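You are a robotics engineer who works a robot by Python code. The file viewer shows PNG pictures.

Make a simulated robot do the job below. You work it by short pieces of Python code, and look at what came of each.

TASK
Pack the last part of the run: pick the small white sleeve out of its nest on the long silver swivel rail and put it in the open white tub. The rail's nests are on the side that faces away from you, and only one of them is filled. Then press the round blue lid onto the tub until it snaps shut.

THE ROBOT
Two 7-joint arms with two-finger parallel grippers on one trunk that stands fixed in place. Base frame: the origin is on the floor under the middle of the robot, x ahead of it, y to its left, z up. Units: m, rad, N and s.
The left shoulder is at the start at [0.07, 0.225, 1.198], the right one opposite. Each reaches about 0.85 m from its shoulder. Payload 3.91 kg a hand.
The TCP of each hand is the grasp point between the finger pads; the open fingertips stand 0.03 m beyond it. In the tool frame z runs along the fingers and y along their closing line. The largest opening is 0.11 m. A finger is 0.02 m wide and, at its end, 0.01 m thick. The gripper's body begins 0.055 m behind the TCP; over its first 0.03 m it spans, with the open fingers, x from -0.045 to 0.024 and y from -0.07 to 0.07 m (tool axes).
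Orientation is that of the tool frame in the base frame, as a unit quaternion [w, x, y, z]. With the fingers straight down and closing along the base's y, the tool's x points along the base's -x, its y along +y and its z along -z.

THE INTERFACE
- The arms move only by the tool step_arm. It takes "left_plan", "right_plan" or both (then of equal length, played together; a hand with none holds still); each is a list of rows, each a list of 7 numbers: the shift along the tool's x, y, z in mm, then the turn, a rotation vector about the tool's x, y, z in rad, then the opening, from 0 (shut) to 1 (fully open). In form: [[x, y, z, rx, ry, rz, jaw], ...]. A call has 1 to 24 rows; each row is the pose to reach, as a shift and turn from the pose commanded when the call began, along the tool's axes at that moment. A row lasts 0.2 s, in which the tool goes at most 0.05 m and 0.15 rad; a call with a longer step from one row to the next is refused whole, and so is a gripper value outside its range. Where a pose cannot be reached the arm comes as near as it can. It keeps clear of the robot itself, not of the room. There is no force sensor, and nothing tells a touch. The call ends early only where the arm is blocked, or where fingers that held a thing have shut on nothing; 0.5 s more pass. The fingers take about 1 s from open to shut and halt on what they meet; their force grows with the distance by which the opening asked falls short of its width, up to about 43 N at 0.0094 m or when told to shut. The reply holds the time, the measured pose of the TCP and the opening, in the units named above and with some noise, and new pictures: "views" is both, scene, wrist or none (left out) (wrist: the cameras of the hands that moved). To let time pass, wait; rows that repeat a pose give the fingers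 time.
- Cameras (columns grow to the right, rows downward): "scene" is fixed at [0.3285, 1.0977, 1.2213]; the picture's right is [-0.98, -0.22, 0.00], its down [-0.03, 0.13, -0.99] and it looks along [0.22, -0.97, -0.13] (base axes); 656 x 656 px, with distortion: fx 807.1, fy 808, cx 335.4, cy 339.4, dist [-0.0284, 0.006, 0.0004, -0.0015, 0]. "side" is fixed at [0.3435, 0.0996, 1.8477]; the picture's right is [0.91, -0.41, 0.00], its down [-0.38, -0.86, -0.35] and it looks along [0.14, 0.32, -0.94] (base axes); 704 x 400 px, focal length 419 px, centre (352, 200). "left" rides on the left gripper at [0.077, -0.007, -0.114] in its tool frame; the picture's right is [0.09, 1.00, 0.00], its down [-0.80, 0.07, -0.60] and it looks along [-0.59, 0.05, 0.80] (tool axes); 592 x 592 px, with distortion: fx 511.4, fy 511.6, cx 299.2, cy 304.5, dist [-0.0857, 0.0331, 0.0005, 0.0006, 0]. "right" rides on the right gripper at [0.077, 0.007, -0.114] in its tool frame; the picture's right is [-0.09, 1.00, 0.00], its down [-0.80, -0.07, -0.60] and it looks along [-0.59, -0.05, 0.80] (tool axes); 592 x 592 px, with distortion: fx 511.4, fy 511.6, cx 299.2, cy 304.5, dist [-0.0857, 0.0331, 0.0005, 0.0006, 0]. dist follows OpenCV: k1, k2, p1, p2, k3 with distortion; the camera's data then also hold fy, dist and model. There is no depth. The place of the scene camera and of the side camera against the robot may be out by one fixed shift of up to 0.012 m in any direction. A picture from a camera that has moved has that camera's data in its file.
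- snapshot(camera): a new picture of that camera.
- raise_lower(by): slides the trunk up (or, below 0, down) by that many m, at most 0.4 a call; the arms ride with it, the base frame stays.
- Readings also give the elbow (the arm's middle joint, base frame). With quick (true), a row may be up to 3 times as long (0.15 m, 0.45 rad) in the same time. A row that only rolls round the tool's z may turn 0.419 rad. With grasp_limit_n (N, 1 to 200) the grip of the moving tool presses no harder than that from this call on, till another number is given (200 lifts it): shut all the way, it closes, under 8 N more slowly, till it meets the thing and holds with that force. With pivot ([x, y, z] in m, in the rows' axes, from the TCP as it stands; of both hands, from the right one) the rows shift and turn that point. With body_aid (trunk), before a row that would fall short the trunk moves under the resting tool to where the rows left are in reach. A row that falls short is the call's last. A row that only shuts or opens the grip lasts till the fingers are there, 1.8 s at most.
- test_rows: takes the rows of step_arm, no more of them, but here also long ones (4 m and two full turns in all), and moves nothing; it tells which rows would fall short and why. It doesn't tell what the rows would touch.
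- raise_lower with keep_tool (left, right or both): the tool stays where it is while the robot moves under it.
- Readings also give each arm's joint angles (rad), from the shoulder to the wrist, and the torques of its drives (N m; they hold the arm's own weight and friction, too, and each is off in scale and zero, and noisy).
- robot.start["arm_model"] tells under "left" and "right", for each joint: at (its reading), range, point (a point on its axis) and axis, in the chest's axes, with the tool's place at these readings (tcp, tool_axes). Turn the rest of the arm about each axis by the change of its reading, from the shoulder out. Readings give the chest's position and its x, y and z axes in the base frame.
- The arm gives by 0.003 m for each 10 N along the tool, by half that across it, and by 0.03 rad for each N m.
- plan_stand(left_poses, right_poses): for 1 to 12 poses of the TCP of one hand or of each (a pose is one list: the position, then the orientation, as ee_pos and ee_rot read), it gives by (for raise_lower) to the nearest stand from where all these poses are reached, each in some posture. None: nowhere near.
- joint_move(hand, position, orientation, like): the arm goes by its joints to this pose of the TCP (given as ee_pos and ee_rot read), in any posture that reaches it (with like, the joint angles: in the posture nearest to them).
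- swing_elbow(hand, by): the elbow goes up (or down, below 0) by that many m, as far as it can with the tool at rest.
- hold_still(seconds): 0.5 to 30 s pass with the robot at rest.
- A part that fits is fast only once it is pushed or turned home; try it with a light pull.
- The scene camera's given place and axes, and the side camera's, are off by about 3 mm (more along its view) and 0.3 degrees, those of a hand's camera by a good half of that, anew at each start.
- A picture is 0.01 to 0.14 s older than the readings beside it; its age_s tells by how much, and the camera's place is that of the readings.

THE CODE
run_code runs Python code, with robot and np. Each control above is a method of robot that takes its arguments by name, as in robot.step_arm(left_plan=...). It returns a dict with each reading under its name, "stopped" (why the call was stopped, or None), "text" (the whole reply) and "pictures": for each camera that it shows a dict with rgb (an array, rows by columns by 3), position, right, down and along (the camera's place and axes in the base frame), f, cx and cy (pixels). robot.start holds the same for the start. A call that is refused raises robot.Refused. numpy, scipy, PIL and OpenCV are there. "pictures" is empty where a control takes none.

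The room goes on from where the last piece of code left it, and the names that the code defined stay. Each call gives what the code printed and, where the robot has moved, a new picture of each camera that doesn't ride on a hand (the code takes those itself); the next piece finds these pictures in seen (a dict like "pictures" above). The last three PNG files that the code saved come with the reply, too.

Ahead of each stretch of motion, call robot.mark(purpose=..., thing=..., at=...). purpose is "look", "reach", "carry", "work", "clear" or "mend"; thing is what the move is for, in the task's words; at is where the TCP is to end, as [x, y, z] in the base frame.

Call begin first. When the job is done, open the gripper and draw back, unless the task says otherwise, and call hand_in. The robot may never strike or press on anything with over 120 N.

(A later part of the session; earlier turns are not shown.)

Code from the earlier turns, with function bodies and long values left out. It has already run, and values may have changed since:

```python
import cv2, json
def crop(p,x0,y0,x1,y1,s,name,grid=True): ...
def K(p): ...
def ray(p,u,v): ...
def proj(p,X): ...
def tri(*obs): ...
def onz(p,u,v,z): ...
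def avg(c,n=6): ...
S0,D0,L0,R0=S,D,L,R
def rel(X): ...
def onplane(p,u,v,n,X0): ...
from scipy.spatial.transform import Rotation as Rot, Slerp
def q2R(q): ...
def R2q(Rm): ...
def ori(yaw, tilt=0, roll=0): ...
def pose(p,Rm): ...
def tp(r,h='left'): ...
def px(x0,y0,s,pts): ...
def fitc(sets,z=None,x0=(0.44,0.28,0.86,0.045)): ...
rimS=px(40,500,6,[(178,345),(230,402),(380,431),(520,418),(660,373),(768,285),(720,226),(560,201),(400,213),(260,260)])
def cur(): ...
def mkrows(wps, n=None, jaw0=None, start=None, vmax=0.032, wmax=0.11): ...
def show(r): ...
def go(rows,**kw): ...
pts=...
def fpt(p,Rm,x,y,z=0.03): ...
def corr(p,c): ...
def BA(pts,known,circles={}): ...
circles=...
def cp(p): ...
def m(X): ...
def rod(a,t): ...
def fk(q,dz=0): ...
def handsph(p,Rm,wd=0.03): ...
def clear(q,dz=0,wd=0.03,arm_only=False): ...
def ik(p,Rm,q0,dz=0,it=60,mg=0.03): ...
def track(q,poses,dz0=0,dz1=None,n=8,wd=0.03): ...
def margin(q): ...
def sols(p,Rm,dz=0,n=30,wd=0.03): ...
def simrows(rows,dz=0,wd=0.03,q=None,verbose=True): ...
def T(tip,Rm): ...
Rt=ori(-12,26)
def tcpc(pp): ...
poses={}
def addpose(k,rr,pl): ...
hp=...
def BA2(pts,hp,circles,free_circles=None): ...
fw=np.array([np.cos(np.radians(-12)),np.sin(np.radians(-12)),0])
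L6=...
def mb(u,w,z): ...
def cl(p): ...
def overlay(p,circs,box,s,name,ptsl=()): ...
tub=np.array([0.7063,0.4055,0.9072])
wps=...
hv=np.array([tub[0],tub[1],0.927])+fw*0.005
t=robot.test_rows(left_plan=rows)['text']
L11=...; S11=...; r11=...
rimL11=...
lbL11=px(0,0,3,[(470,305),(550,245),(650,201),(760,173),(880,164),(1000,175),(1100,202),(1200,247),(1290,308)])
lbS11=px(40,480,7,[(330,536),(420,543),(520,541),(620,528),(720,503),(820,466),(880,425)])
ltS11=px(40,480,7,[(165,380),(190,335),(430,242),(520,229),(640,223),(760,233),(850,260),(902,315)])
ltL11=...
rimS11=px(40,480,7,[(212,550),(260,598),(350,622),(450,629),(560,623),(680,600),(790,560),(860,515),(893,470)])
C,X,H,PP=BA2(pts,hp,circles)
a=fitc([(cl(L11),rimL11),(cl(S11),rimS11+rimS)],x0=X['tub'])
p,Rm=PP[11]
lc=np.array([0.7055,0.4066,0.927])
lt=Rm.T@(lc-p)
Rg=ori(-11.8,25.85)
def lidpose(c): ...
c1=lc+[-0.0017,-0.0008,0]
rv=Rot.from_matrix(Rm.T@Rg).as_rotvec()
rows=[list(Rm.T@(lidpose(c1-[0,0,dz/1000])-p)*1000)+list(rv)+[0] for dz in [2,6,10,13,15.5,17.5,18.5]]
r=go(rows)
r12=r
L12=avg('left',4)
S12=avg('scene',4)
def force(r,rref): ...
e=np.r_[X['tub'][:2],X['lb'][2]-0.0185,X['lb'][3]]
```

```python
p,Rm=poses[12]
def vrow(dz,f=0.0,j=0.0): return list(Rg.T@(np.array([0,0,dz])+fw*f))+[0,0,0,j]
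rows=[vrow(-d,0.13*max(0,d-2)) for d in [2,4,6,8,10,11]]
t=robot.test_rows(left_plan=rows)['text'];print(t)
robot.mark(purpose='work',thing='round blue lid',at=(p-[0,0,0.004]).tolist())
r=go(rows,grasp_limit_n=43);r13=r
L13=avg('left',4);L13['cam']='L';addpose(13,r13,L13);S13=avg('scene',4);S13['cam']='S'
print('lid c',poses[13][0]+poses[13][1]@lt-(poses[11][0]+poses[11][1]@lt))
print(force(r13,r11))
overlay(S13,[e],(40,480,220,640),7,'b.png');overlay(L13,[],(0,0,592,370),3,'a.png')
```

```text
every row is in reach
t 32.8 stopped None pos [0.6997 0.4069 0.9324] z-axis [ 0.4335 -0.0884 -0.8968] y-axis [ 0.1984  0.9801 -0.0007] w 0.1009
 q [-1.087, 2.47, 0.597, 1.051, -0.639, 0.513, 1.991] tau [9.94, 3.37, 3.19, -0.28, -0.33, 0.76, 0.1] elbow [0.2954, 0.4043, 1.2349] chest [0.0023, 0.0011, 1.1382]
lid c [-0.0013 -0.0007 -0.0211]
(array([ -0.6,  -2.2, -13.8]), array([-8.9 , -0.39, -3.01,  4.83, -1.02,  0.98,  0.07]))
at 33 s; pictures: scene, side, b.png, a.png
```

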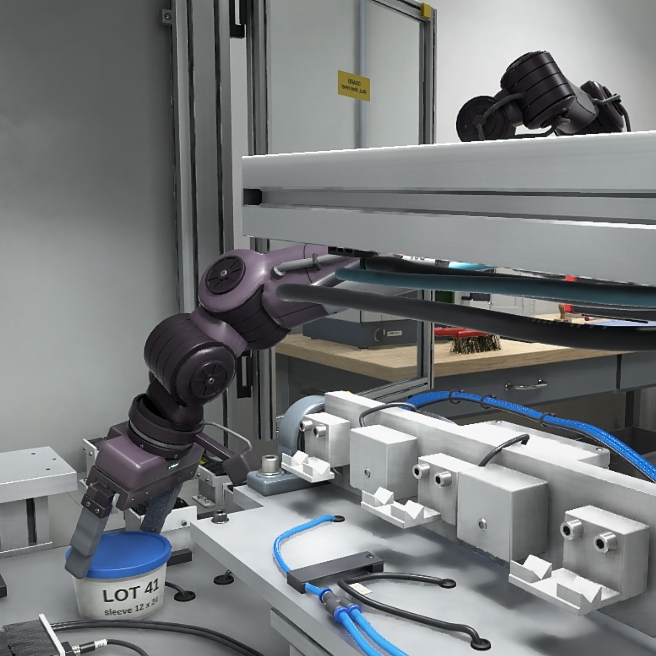

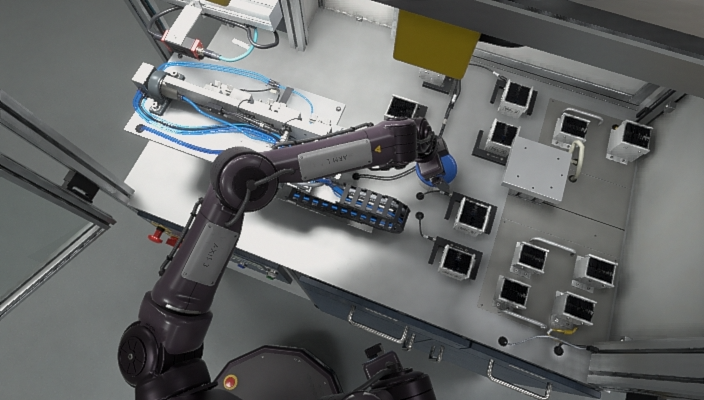

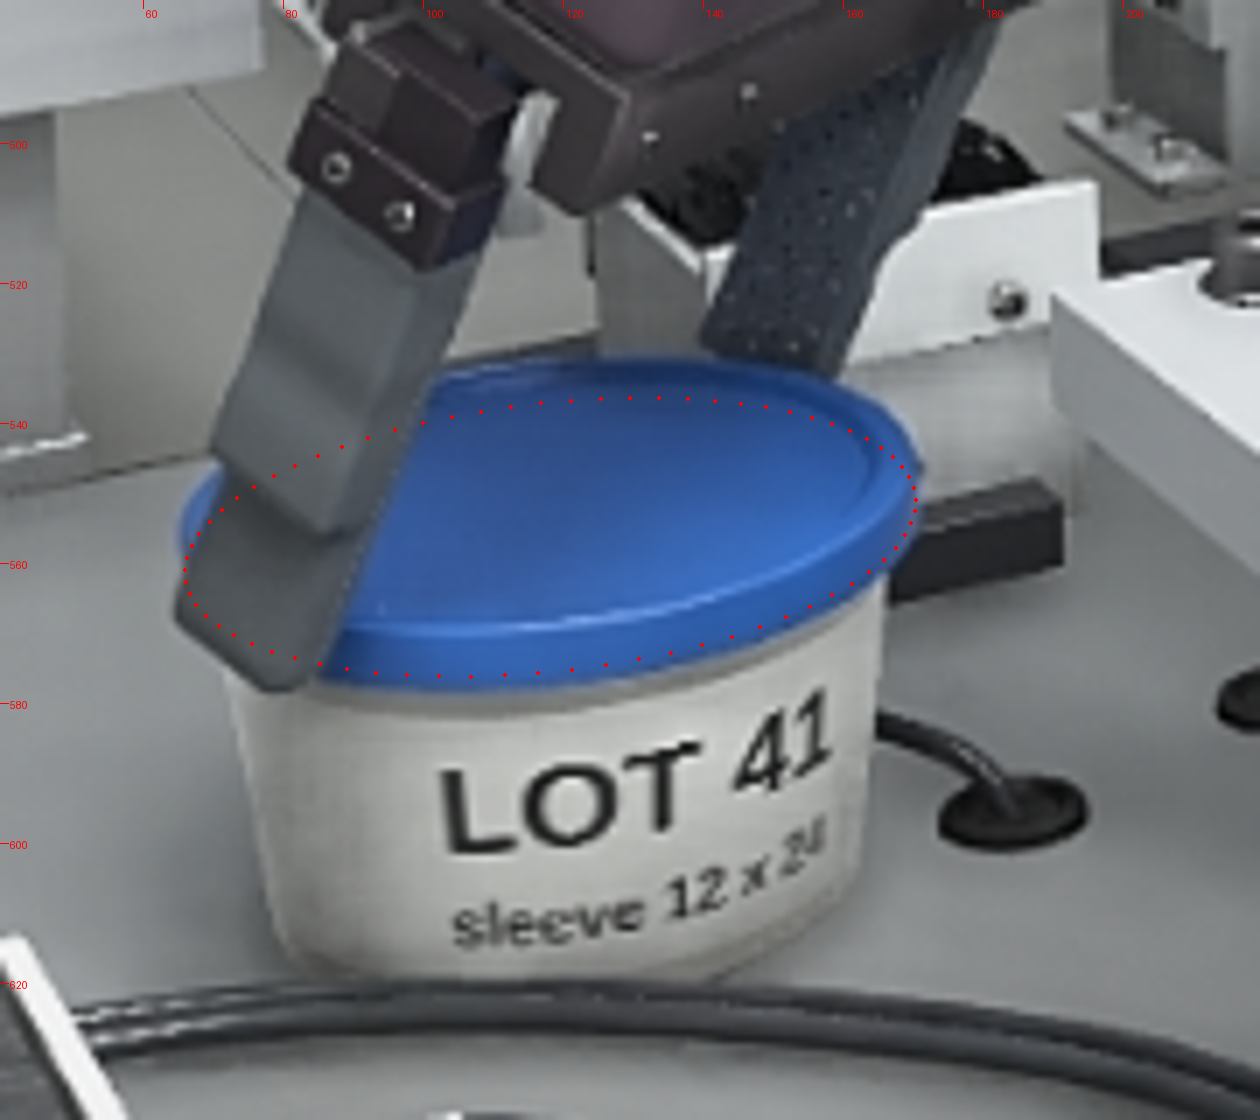

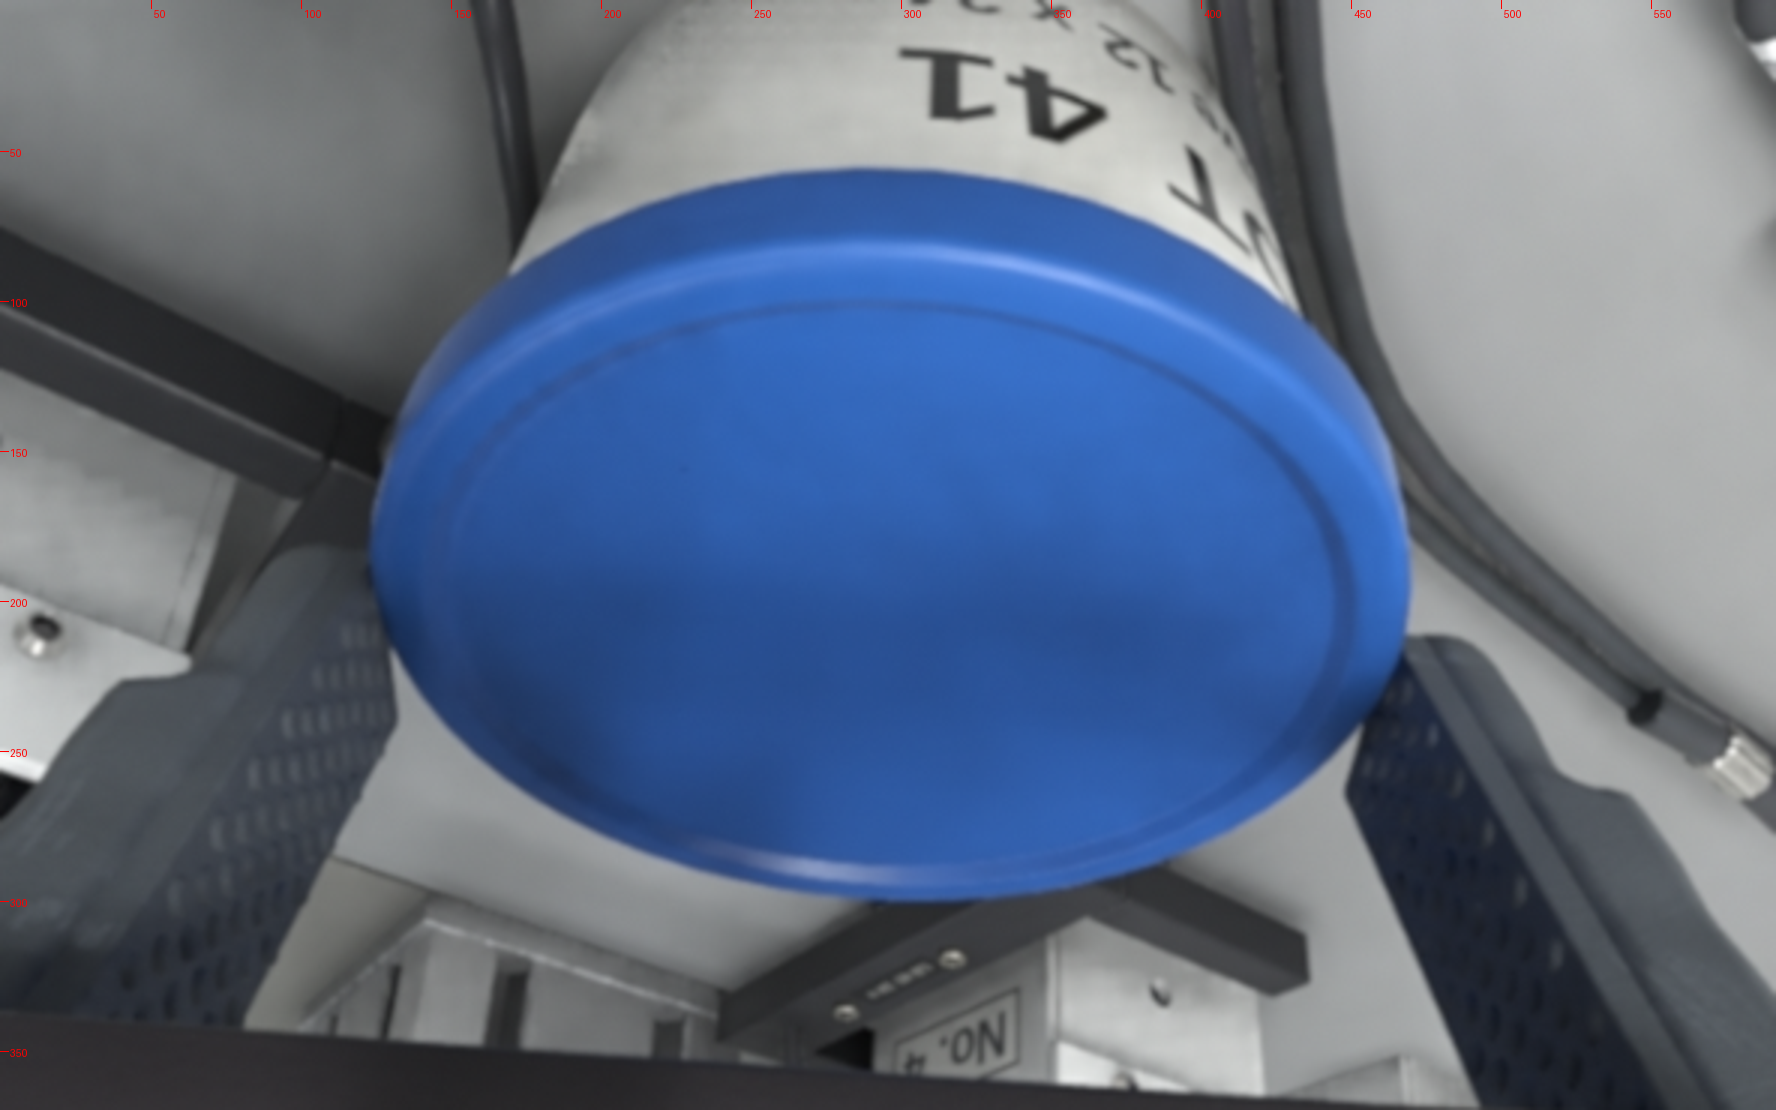

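```python
rows=[vrow(-d,0.08*d) for d in [2.5,5,7.5,10,12.5,14]]
t=robot.test_rows(left_plan=rows)['text'];print(t)
r=go(rows);r14=r
L14=avg('left',4);L14['cam']='L';addpose(14,r14,L14);S14=avg('scene',4);S14['cam']='S'
print('lid c',poses[14][0]+poses[14][1]@lt-(poses[11][0]+poses[11][1]@lt))
print(force(r14,r11))
overlay(S14,[e],(40,480,220,640),7,'b.png');overlay(L14,[],(0,0,592,370),3,'a.png')
```

```text
every row is in reach
t 34.1 stopped None pos [0.6999 0.4069 0.932 ] z-axis [ 0.4444 -0.092  -0.8911] y-axis [ 0.2009  0.9796 -0.0009] w 0.1009
 q [-1.107, 2.471, 0.602, 1.033, -0.621, 0.511, 1.991] tau [-1.98, 3.41, -1.62, 3.83, -1.41, 0.95, 0.04] elbow [0.2971, 0.4024, 1.2335] chest [-0.0021, 0.0001, 1.1364]
lid c [-0.0003 -0.0007 -0.0217]
(array([  6.7,  -2.3, -34.9]), array([-20.82,  -0.35,  -7.82,   8.94,  -2.1 ,   1.17,   0.01]))
at 34 s; pictures: scene, side, b.png, a.png
```

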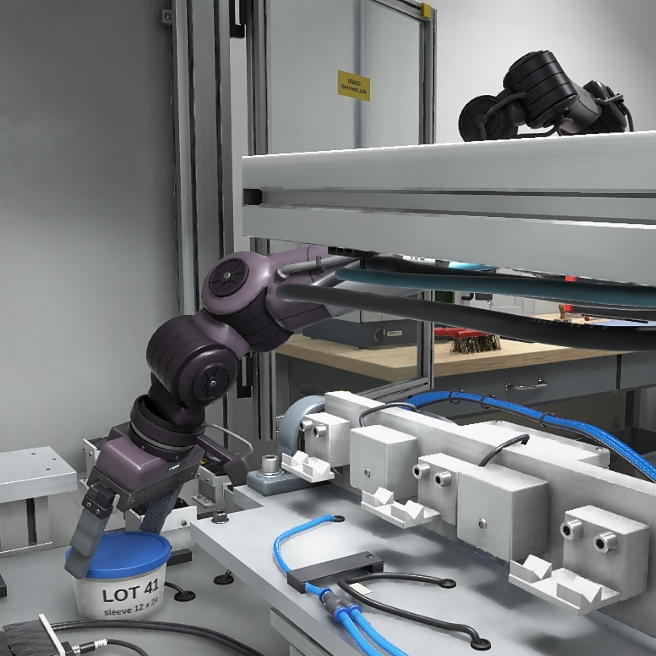

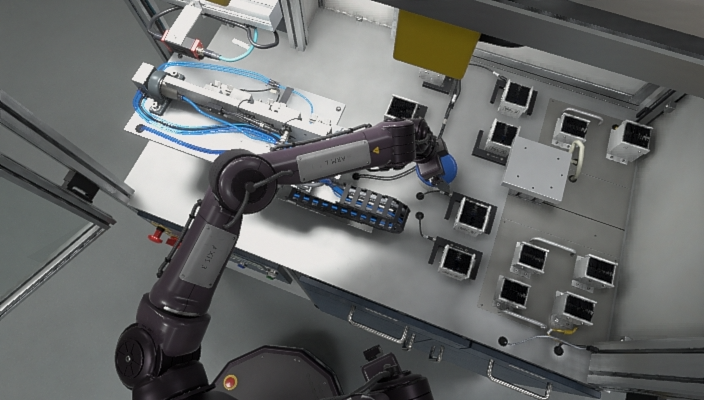

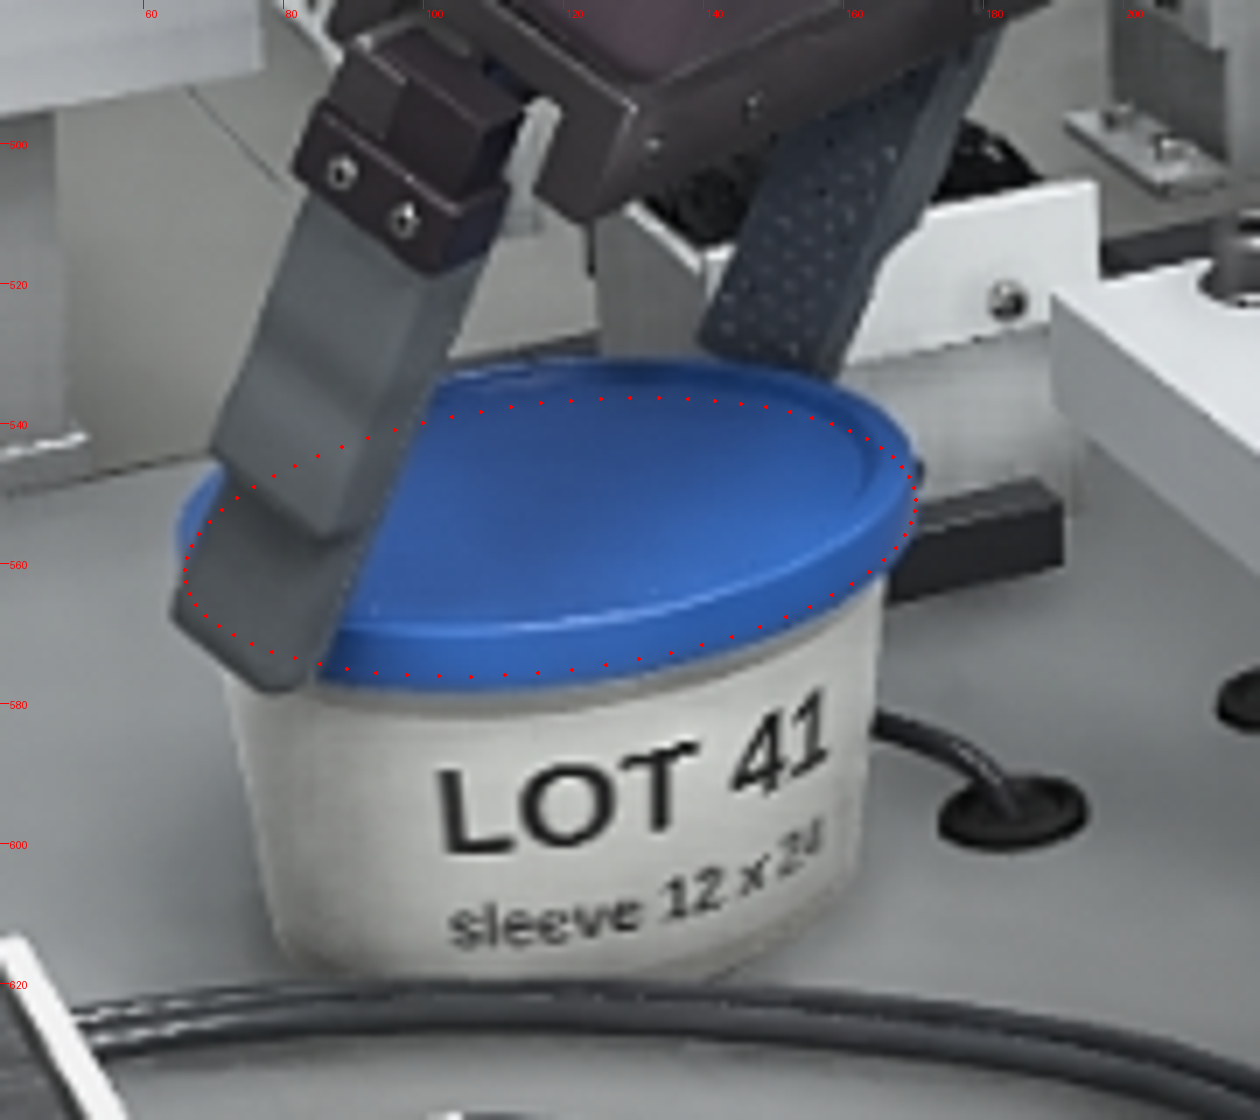

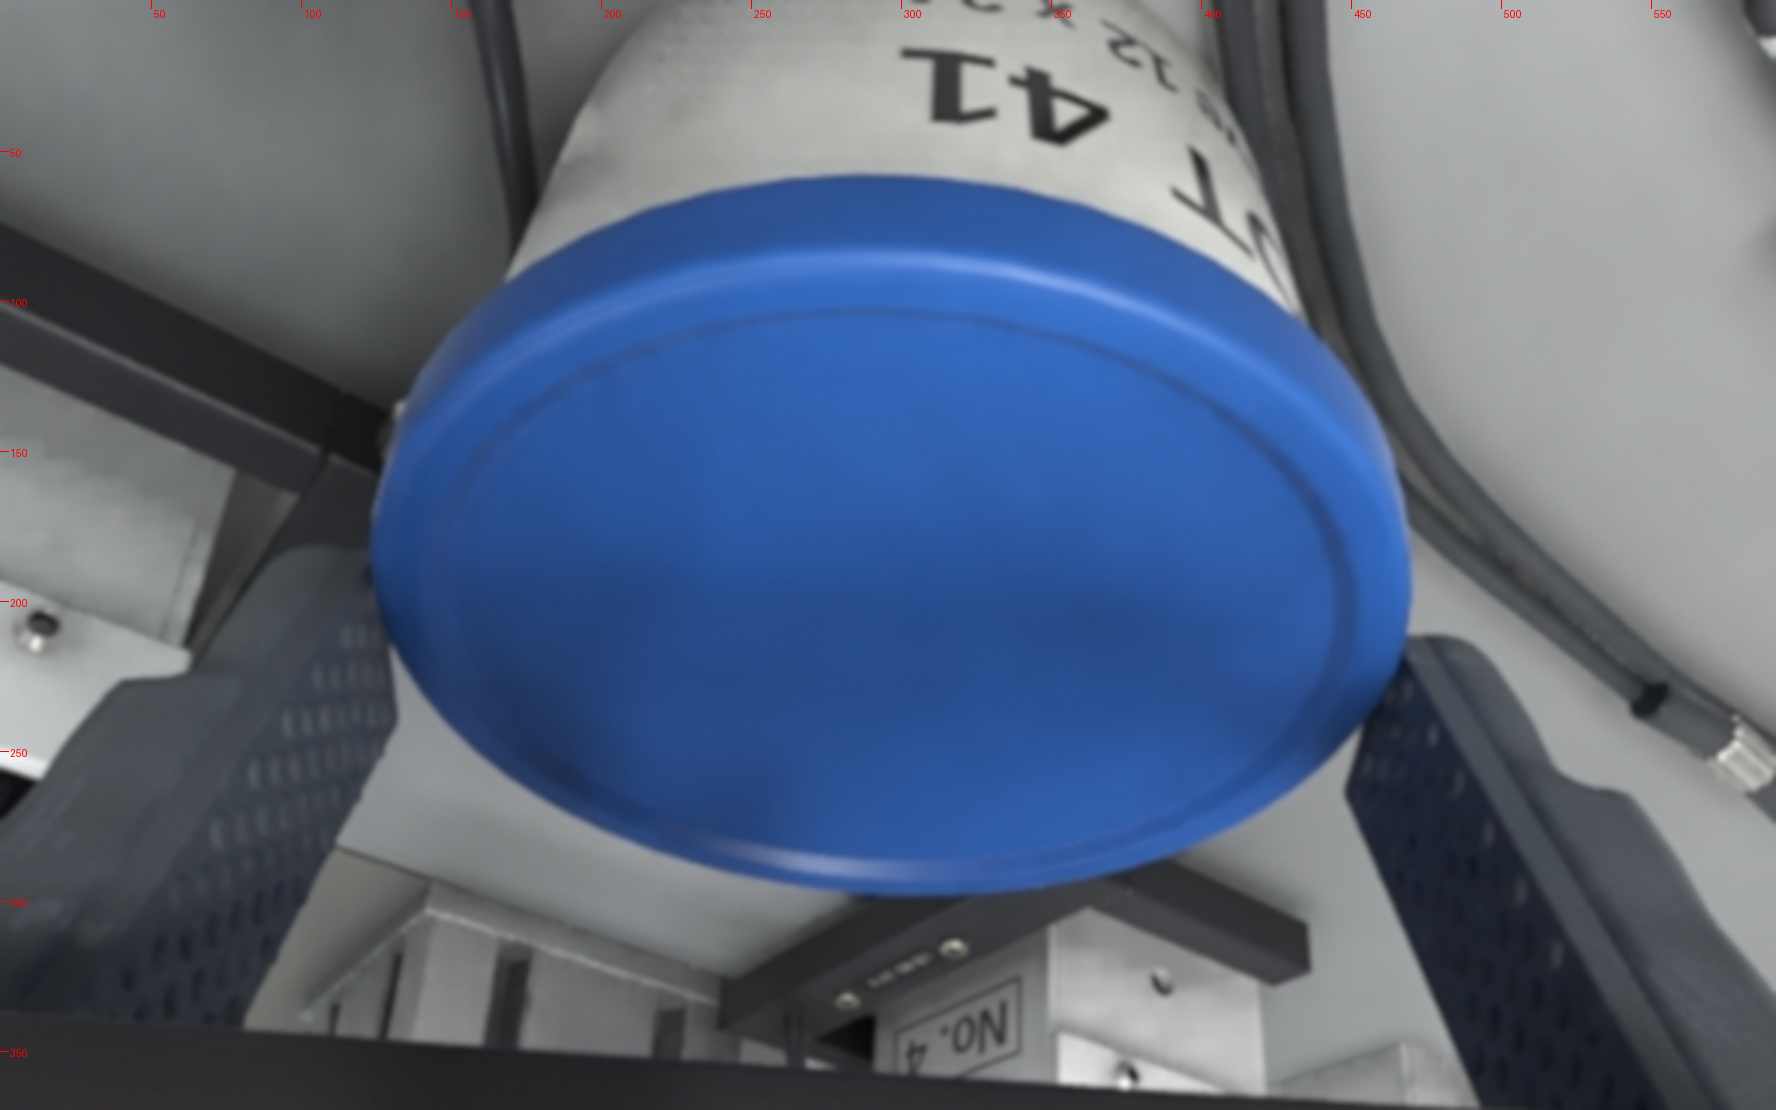

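```python
rows=[vrow(d,-min(d,23)*0.075) for d in [5,12,19,24,28,30]]
robot.mark(purpose='work',thing='round blue lid',at=(poses[14][0]+[0,0,0.008]).tolist())
r=go(rows);r15=r
L15=avg('left',4);L15['cam']='L';addpose(15,r15,L15);S15=avg('scene',4);S15['cam']='S'
print('lid c',poses[15][0]+poses[15][1]@lt-(poses[11][0]+poses[11][1]@lt))
print(force(r15,r11))
overlay(S15,[],(40,480,220,640),7,'b.png');overlay(L15,[],(0,0,592,370),3,'a.png')
```

```text
t 35.8 stopped None pos [0.699  0.4062 0.9415] z-axis [ 0.4209 -0.0872 -0.9029] y-axis [ 0.1985  0.9801 -0.0021] w 0.1009
 q [-1.065, 2.473, 0.592, 1.054, -0.663, 0.531, 1.986] tau [18.4, 4.46, 6.45, -5.69, 0.84, -0.16, 0.03] elbow [0.2899, 0.4019, 1.2419] chest [0.0048, 0.0037, 1.1387]
lid c [-0.0022 -0.001  -0.0137]
(array([ 3.1, -0.1, -1.5]), array([-0.44,  0.7 ,  0.25, -0.58,  0.15,  0.06,  0.  ]))
at 36 s; pictures: scene, side, b.png, a.png
```

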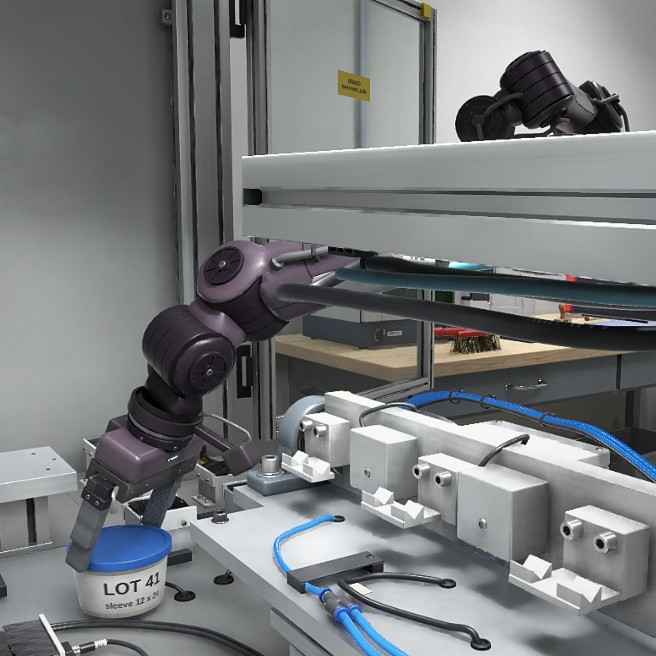

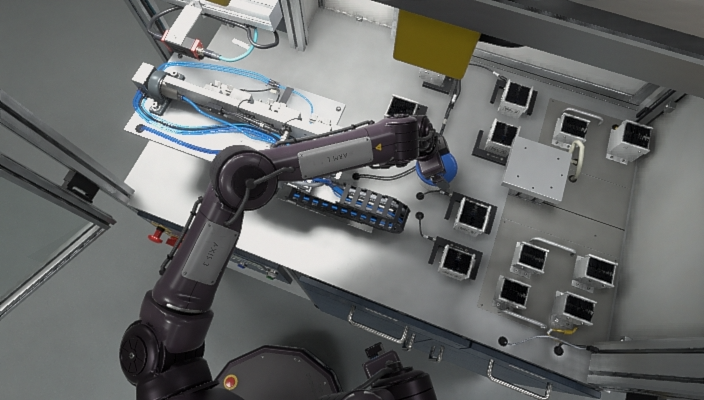

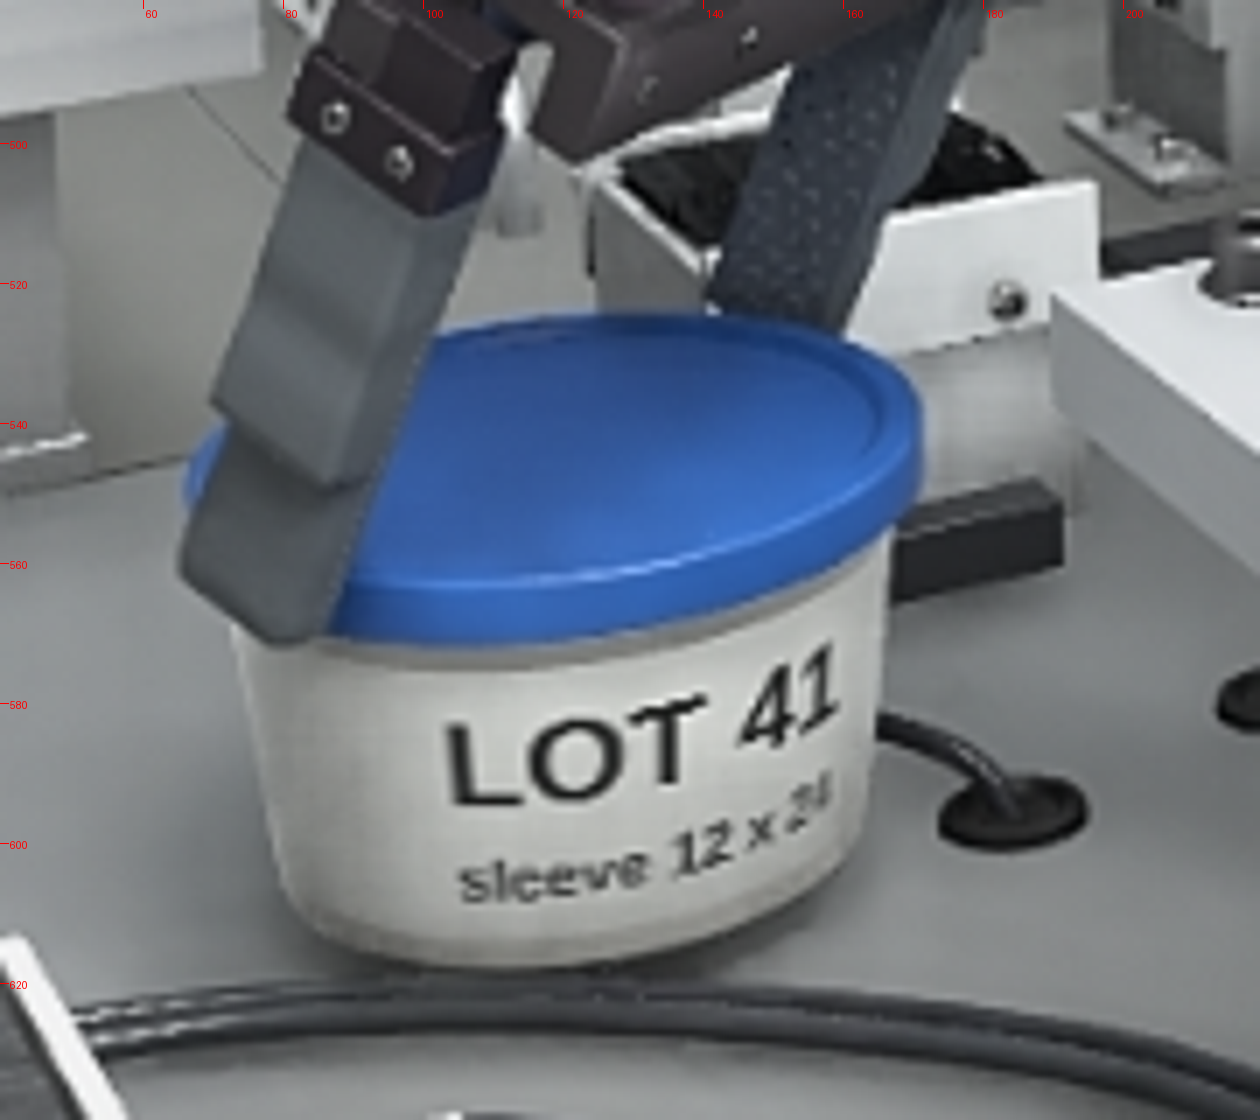

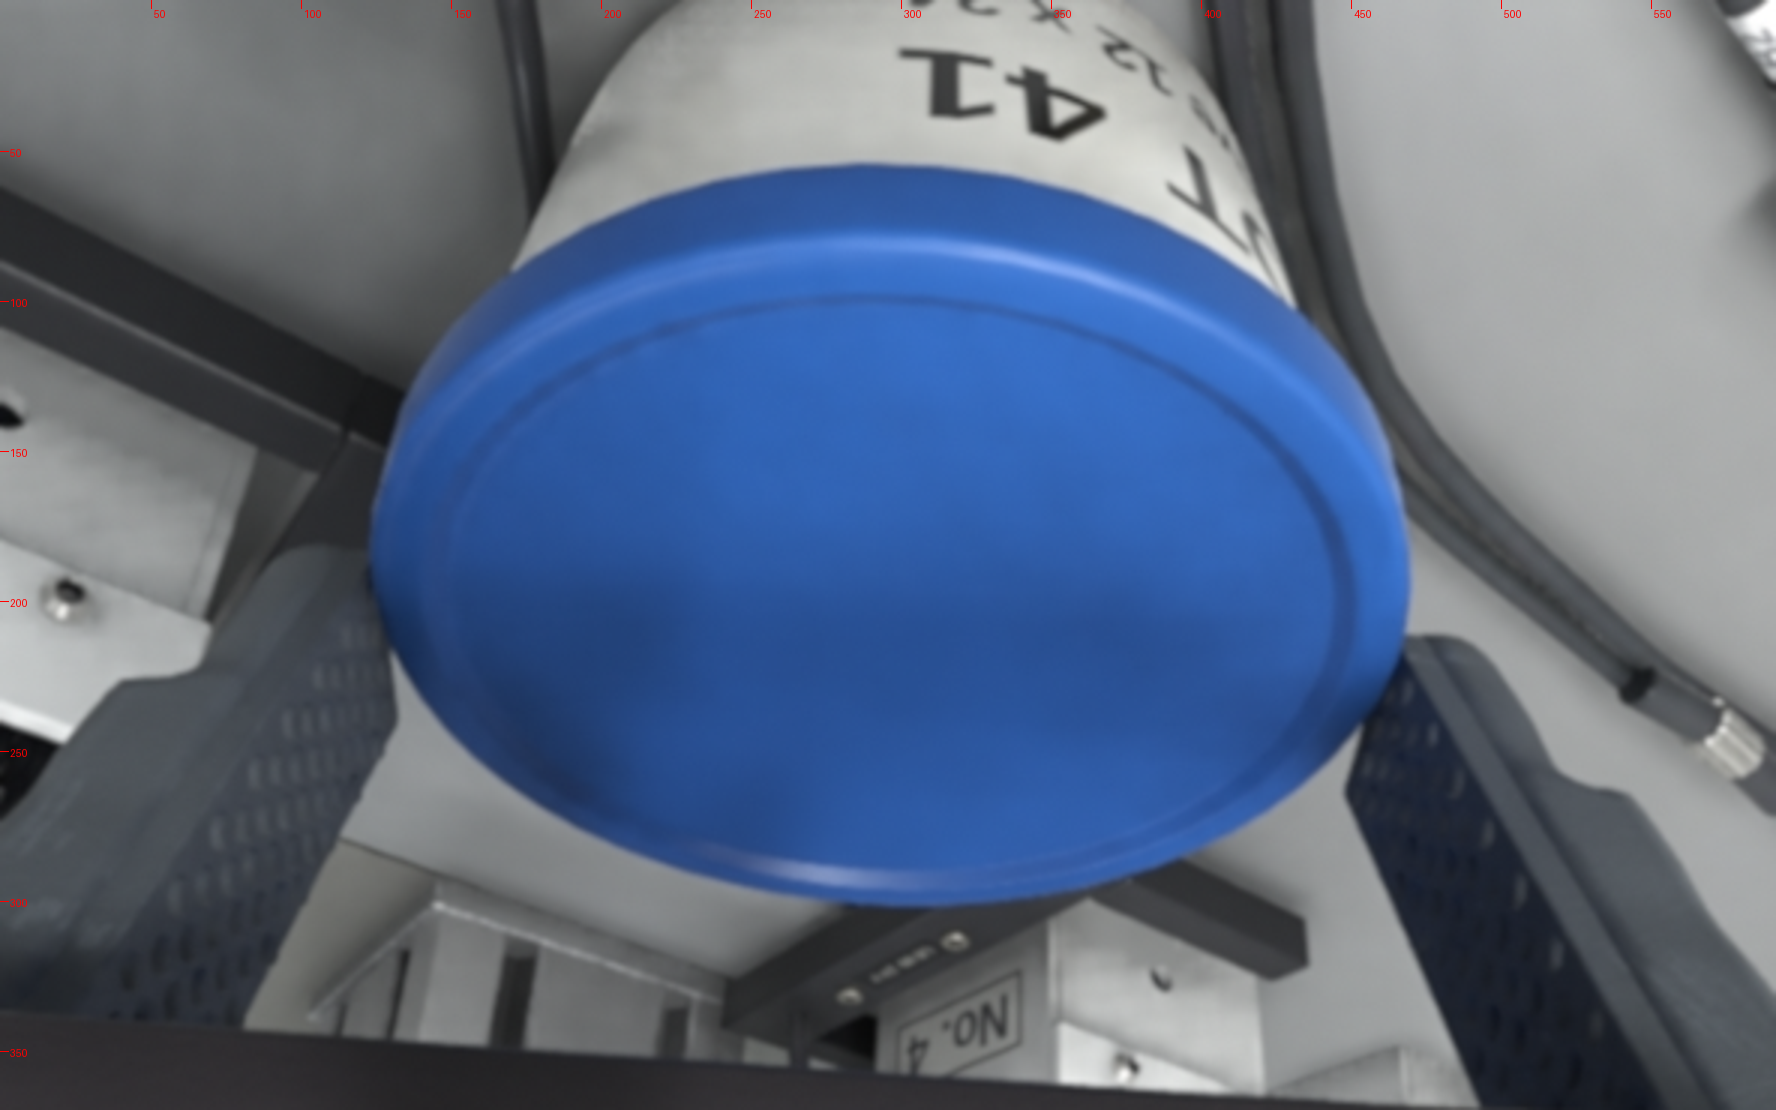

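```python
def oncyl(p,u,v,c,rad):
    o,r=ray(p,u,v);d=o[:2]-c[:2];a=r[:2]@r[:2];b=2*d@r[:2];cc=d@d-rad**2
    return o+r*(-b-np.sqrt(b*b-4*a*cc))/(2*a)
tb=X['tub']
for v,rad in [(243,tb[3]),(209,tb[3]),(197,tb[3]-0.0015)]: print('collar',((oncyl(cl(L6),288,v,tb,rad)[2]-tb[2])*1000).round(1))
def shift(a,b,box):
    x0,y0,x1,y1=box;A=cv2.cvtColor(a['rgb'],cv2.COLOR_RGB2GRAY).astype(np.float32);B=cv2.cvtColor(b['rgb'],cv2.COLOR_RGB2GRAY).astype(np.float32)
    Tm=cv2.resize(A[y0:y1,x0:x1],None,fx=8,fy=8,interpolation=cv2.INTER_CUBIC);I=cv2.resize(B[y0-10:y1+10,x0-10:x1+10],None,fx=8,fy=8,interpolation=cv2.INTER_CUBIC)
    return np.array(cv2.minMaxLoc(cv2.matchTemplate(I,Tm,cv2.TM_CCOEFF_NORMED))[3])/8-10
def lidedge(p,cols):
    out=[]
    for x in cols:
        c=p['rgb'][500:600,x-1:x+2].astype(float).mean(1);b=c[:,2]-c[:,0];i=np.where(b>50)[0].max();out.append(500+i+(b[i]-50)/(b[i]-b[i+1]))
    return np.array(out)
for n,s in [(11,S11),(12,S12),(13,S13),(14,S14),(15,S15)]:
    a=shift(S0,s,(100,585,128,604));b=shift(S0,s,(140,577,160,596));le=lidedge(s,[114,150])
    print(n,a,b,le.round(1),(le-[a[1],b[1]]).round(1))
for v in [55,80,84,100]: print('lid',((oncyl(cl(L11),292,v,X['lb'],X['lb'][3] if v<82 else X['lb'][3]-0.001 if v<90 else 0.0445)[2]-X['lb'][2])*1000).round(1))
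crop(S15,60,540,180,625,10,'a.png');crop(S0,60,545,180,630,10,'b.png')
```

```text
collar 0.5
collar -6.7
collar -10.7
11 [0. 0.] [0. 0.] [557.3 549.5] [557.3 549.5]
12 [ 0.125 -0.375] [0.125 0.   ] [575.9 568.7] [576.3 568.7]
13 [-0.25   0.875] [-0.375  0.875] [578.1 570.5] [577.3 569.6]
14 [-0.625  0.875] [-0.75   0.875] [578.1 570.4] [577.3 569.5]
15 [ 0.5   -5.625] [ 0.5   -5.625] [571.6 564.2] [577.3 569.9]
lid 0.2
lid 8.6
lid 8.6
lid 9.0
at 36 s; pictures: a.png, b.png
```

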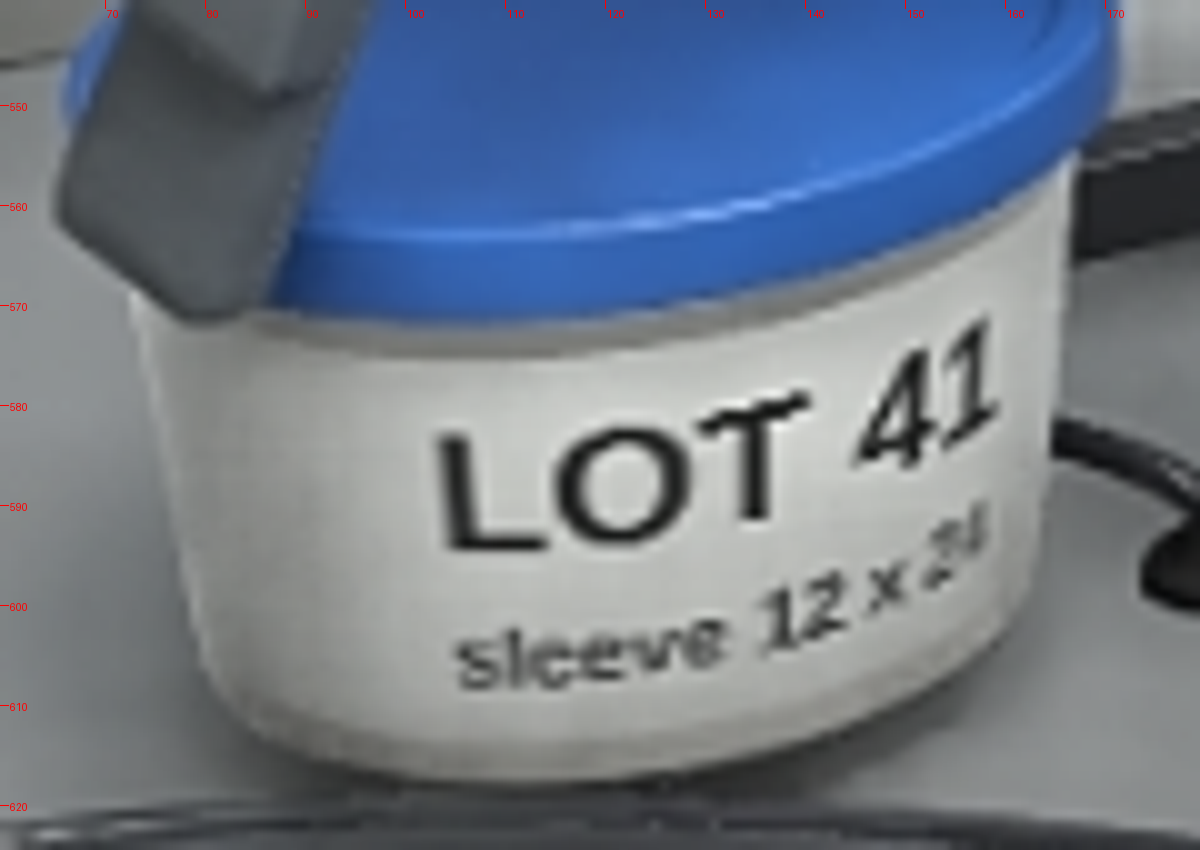

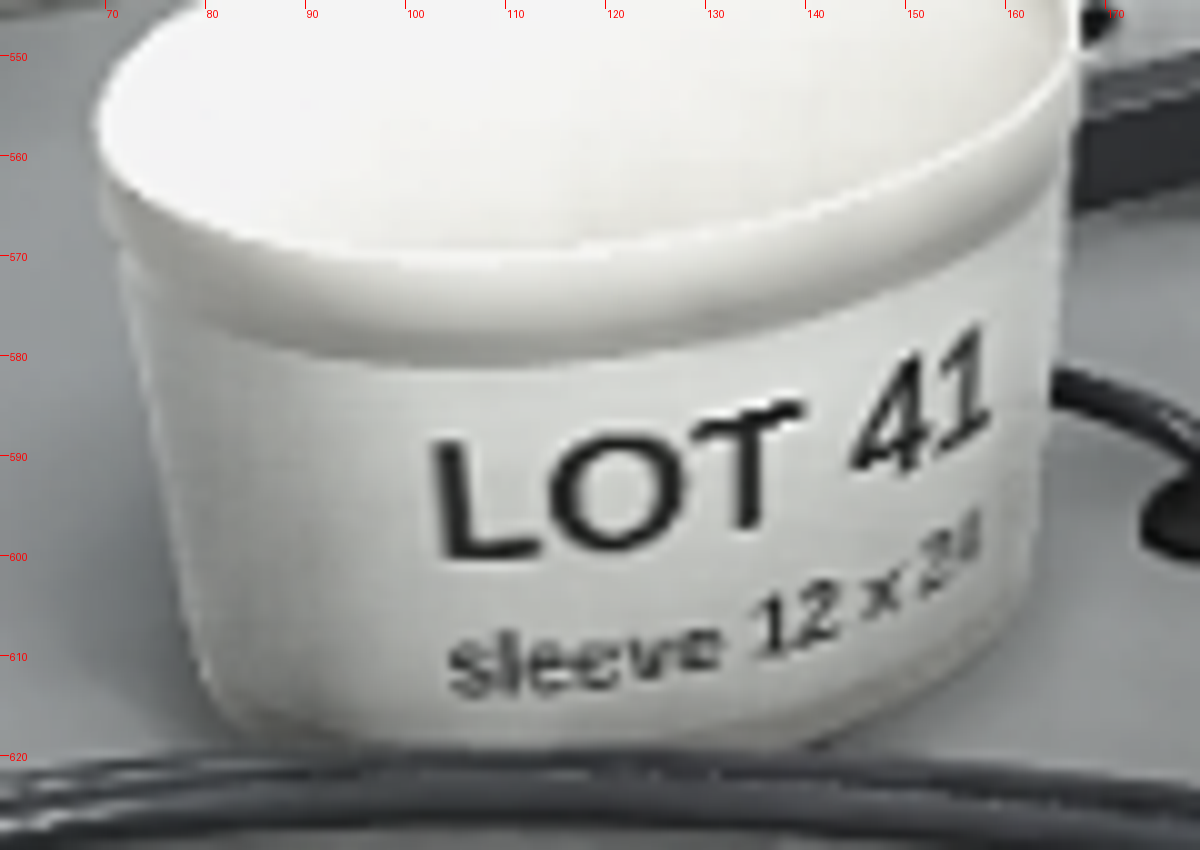

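```python
robot.mark(purpose='carry',thing='white tub with the round blue lid',at=(poses[15][0]-[0,0,0.0068]).tolist())
r=go([vrow(-d) for d in [2.5,5,6.8]])
s=robot.snapshot(camera='scene')['pictures']['scene'];sh=shift(S0,s,(100,585,128,604));print('tub shift px',sh,force(r,r11)[0])
if sh[1]>-1.0:
    p,Rm=cur();end=p+[0,0,0.135]-fw*0.03
    rows=[[0,0,0,0,0,0,1.0]]+mkrows([(p+[0,0,0.03],Rm,1),(end,Rm,1)],jaw0=1.0,n=8)
    print(robot.test_rows(left_plan=rows)['text'])
    robot.mark(purpose='clear',thing='round blue lid',at=end.tolist())
    r=go(rows);r16=r
    L16=avg('left',3);S16=avg('scene',4);D16=avg('side',3)
    a=shift(S0,S16,(100,585,128,604));b=shift(S0,S16,(140,577,160,596));print(a,b,(lidedge(S16,[114,150])-[a[1],b[1]]).round(1))
    crop(S16,40,480,220,640,6,'a.png');crop(L16,0,0,592,370,2,'b.png')
```

```text
t 36.8 stopped None pos [0.6984 0.4074 0.9349] z-axis [ 0.4231 -0.0835 -0.9022] y-axis [0.1976 0.9803 0.0019] w 0.1009
 q [-1.075, 2.471, 0.593, 1.056, -0.654, 0.52, 1.988] tau [16.99, 3.86, 5.98, -3.57, 0.59, 0.39, 0.09] elbow [0.2927, 0.4057, 1.2377] chest [0.0045, 0.0037, 1.1387]
tub shift px [ 0.75  -1.125] [-1.3 -1.6 -2.4]
at 37 s; pictures: scene, side
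```

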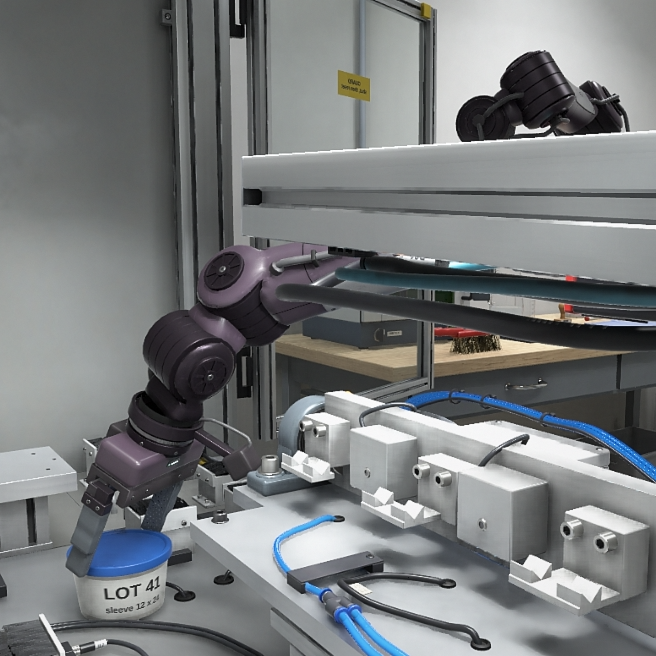

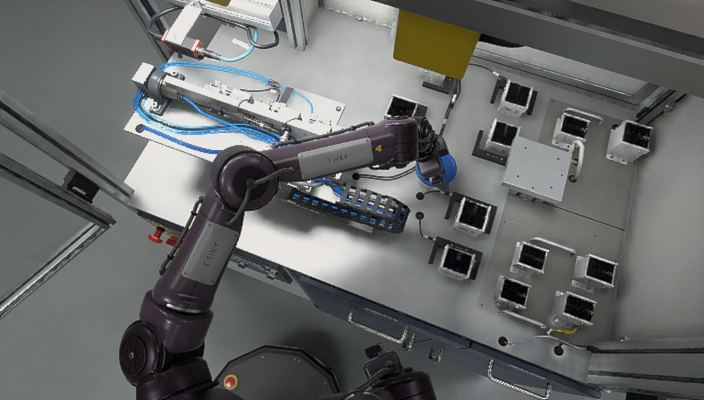

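```python
p,Rm=cur();end=p+[0,0,0.135]-fw*0.025
rows=[[0,0,0,0,0,0,1.0]]+mkrows([(p+[0,0,0.03],Rm,1),(end,Rm,1)],jaw0=1.0,n=8)
print(robot.test_rows(left_plan=rows)['text'])
robot.mark(purpose='clear',thing='round blue lid',at=end.tolist())
r=go(rows);r16=r
L16=avg('left',3);S16=avg('scene',4);D16=avg('side',3)
a=shift(S0,S16,(100,585,128,604));b=shift(S0,S16,(140,577,160,596));print(a,b,(lidedge(S16,[114,150])-[a[1],b[1]]).round(1))
print('rail',shift(S0,S16,(505,500,640,620)))
crop(S16,40,480,220,640,6,'a.png');crop(L16,0,0,592,370,2,'b.png')
```

```text
every row is in reach
t 39.5 stopped None pos [0.6749 0.4116 1.0711] z-axis [ 0.4239 -0.0892 -0.9013] y-axis [0.206  0.9786 0.    ] w 0.1099
 q [-0.784, 2.496, 0.531, 1.082, -0.864, 0.682, 1.913] tau [16.69, 6.3, 6.09, -6.09, 0.7, -0.06, 0.05] elbow [0.2539, 0.3999, 1.3016] chest [0.0046, 0.0037, 1.1387]
[-0.375 -1.5  ] [-0.25  -1.625] [576.9 569.1]
rail [0. 0.]
at 40 s; pictures: scene, side, a.png, b.png
```

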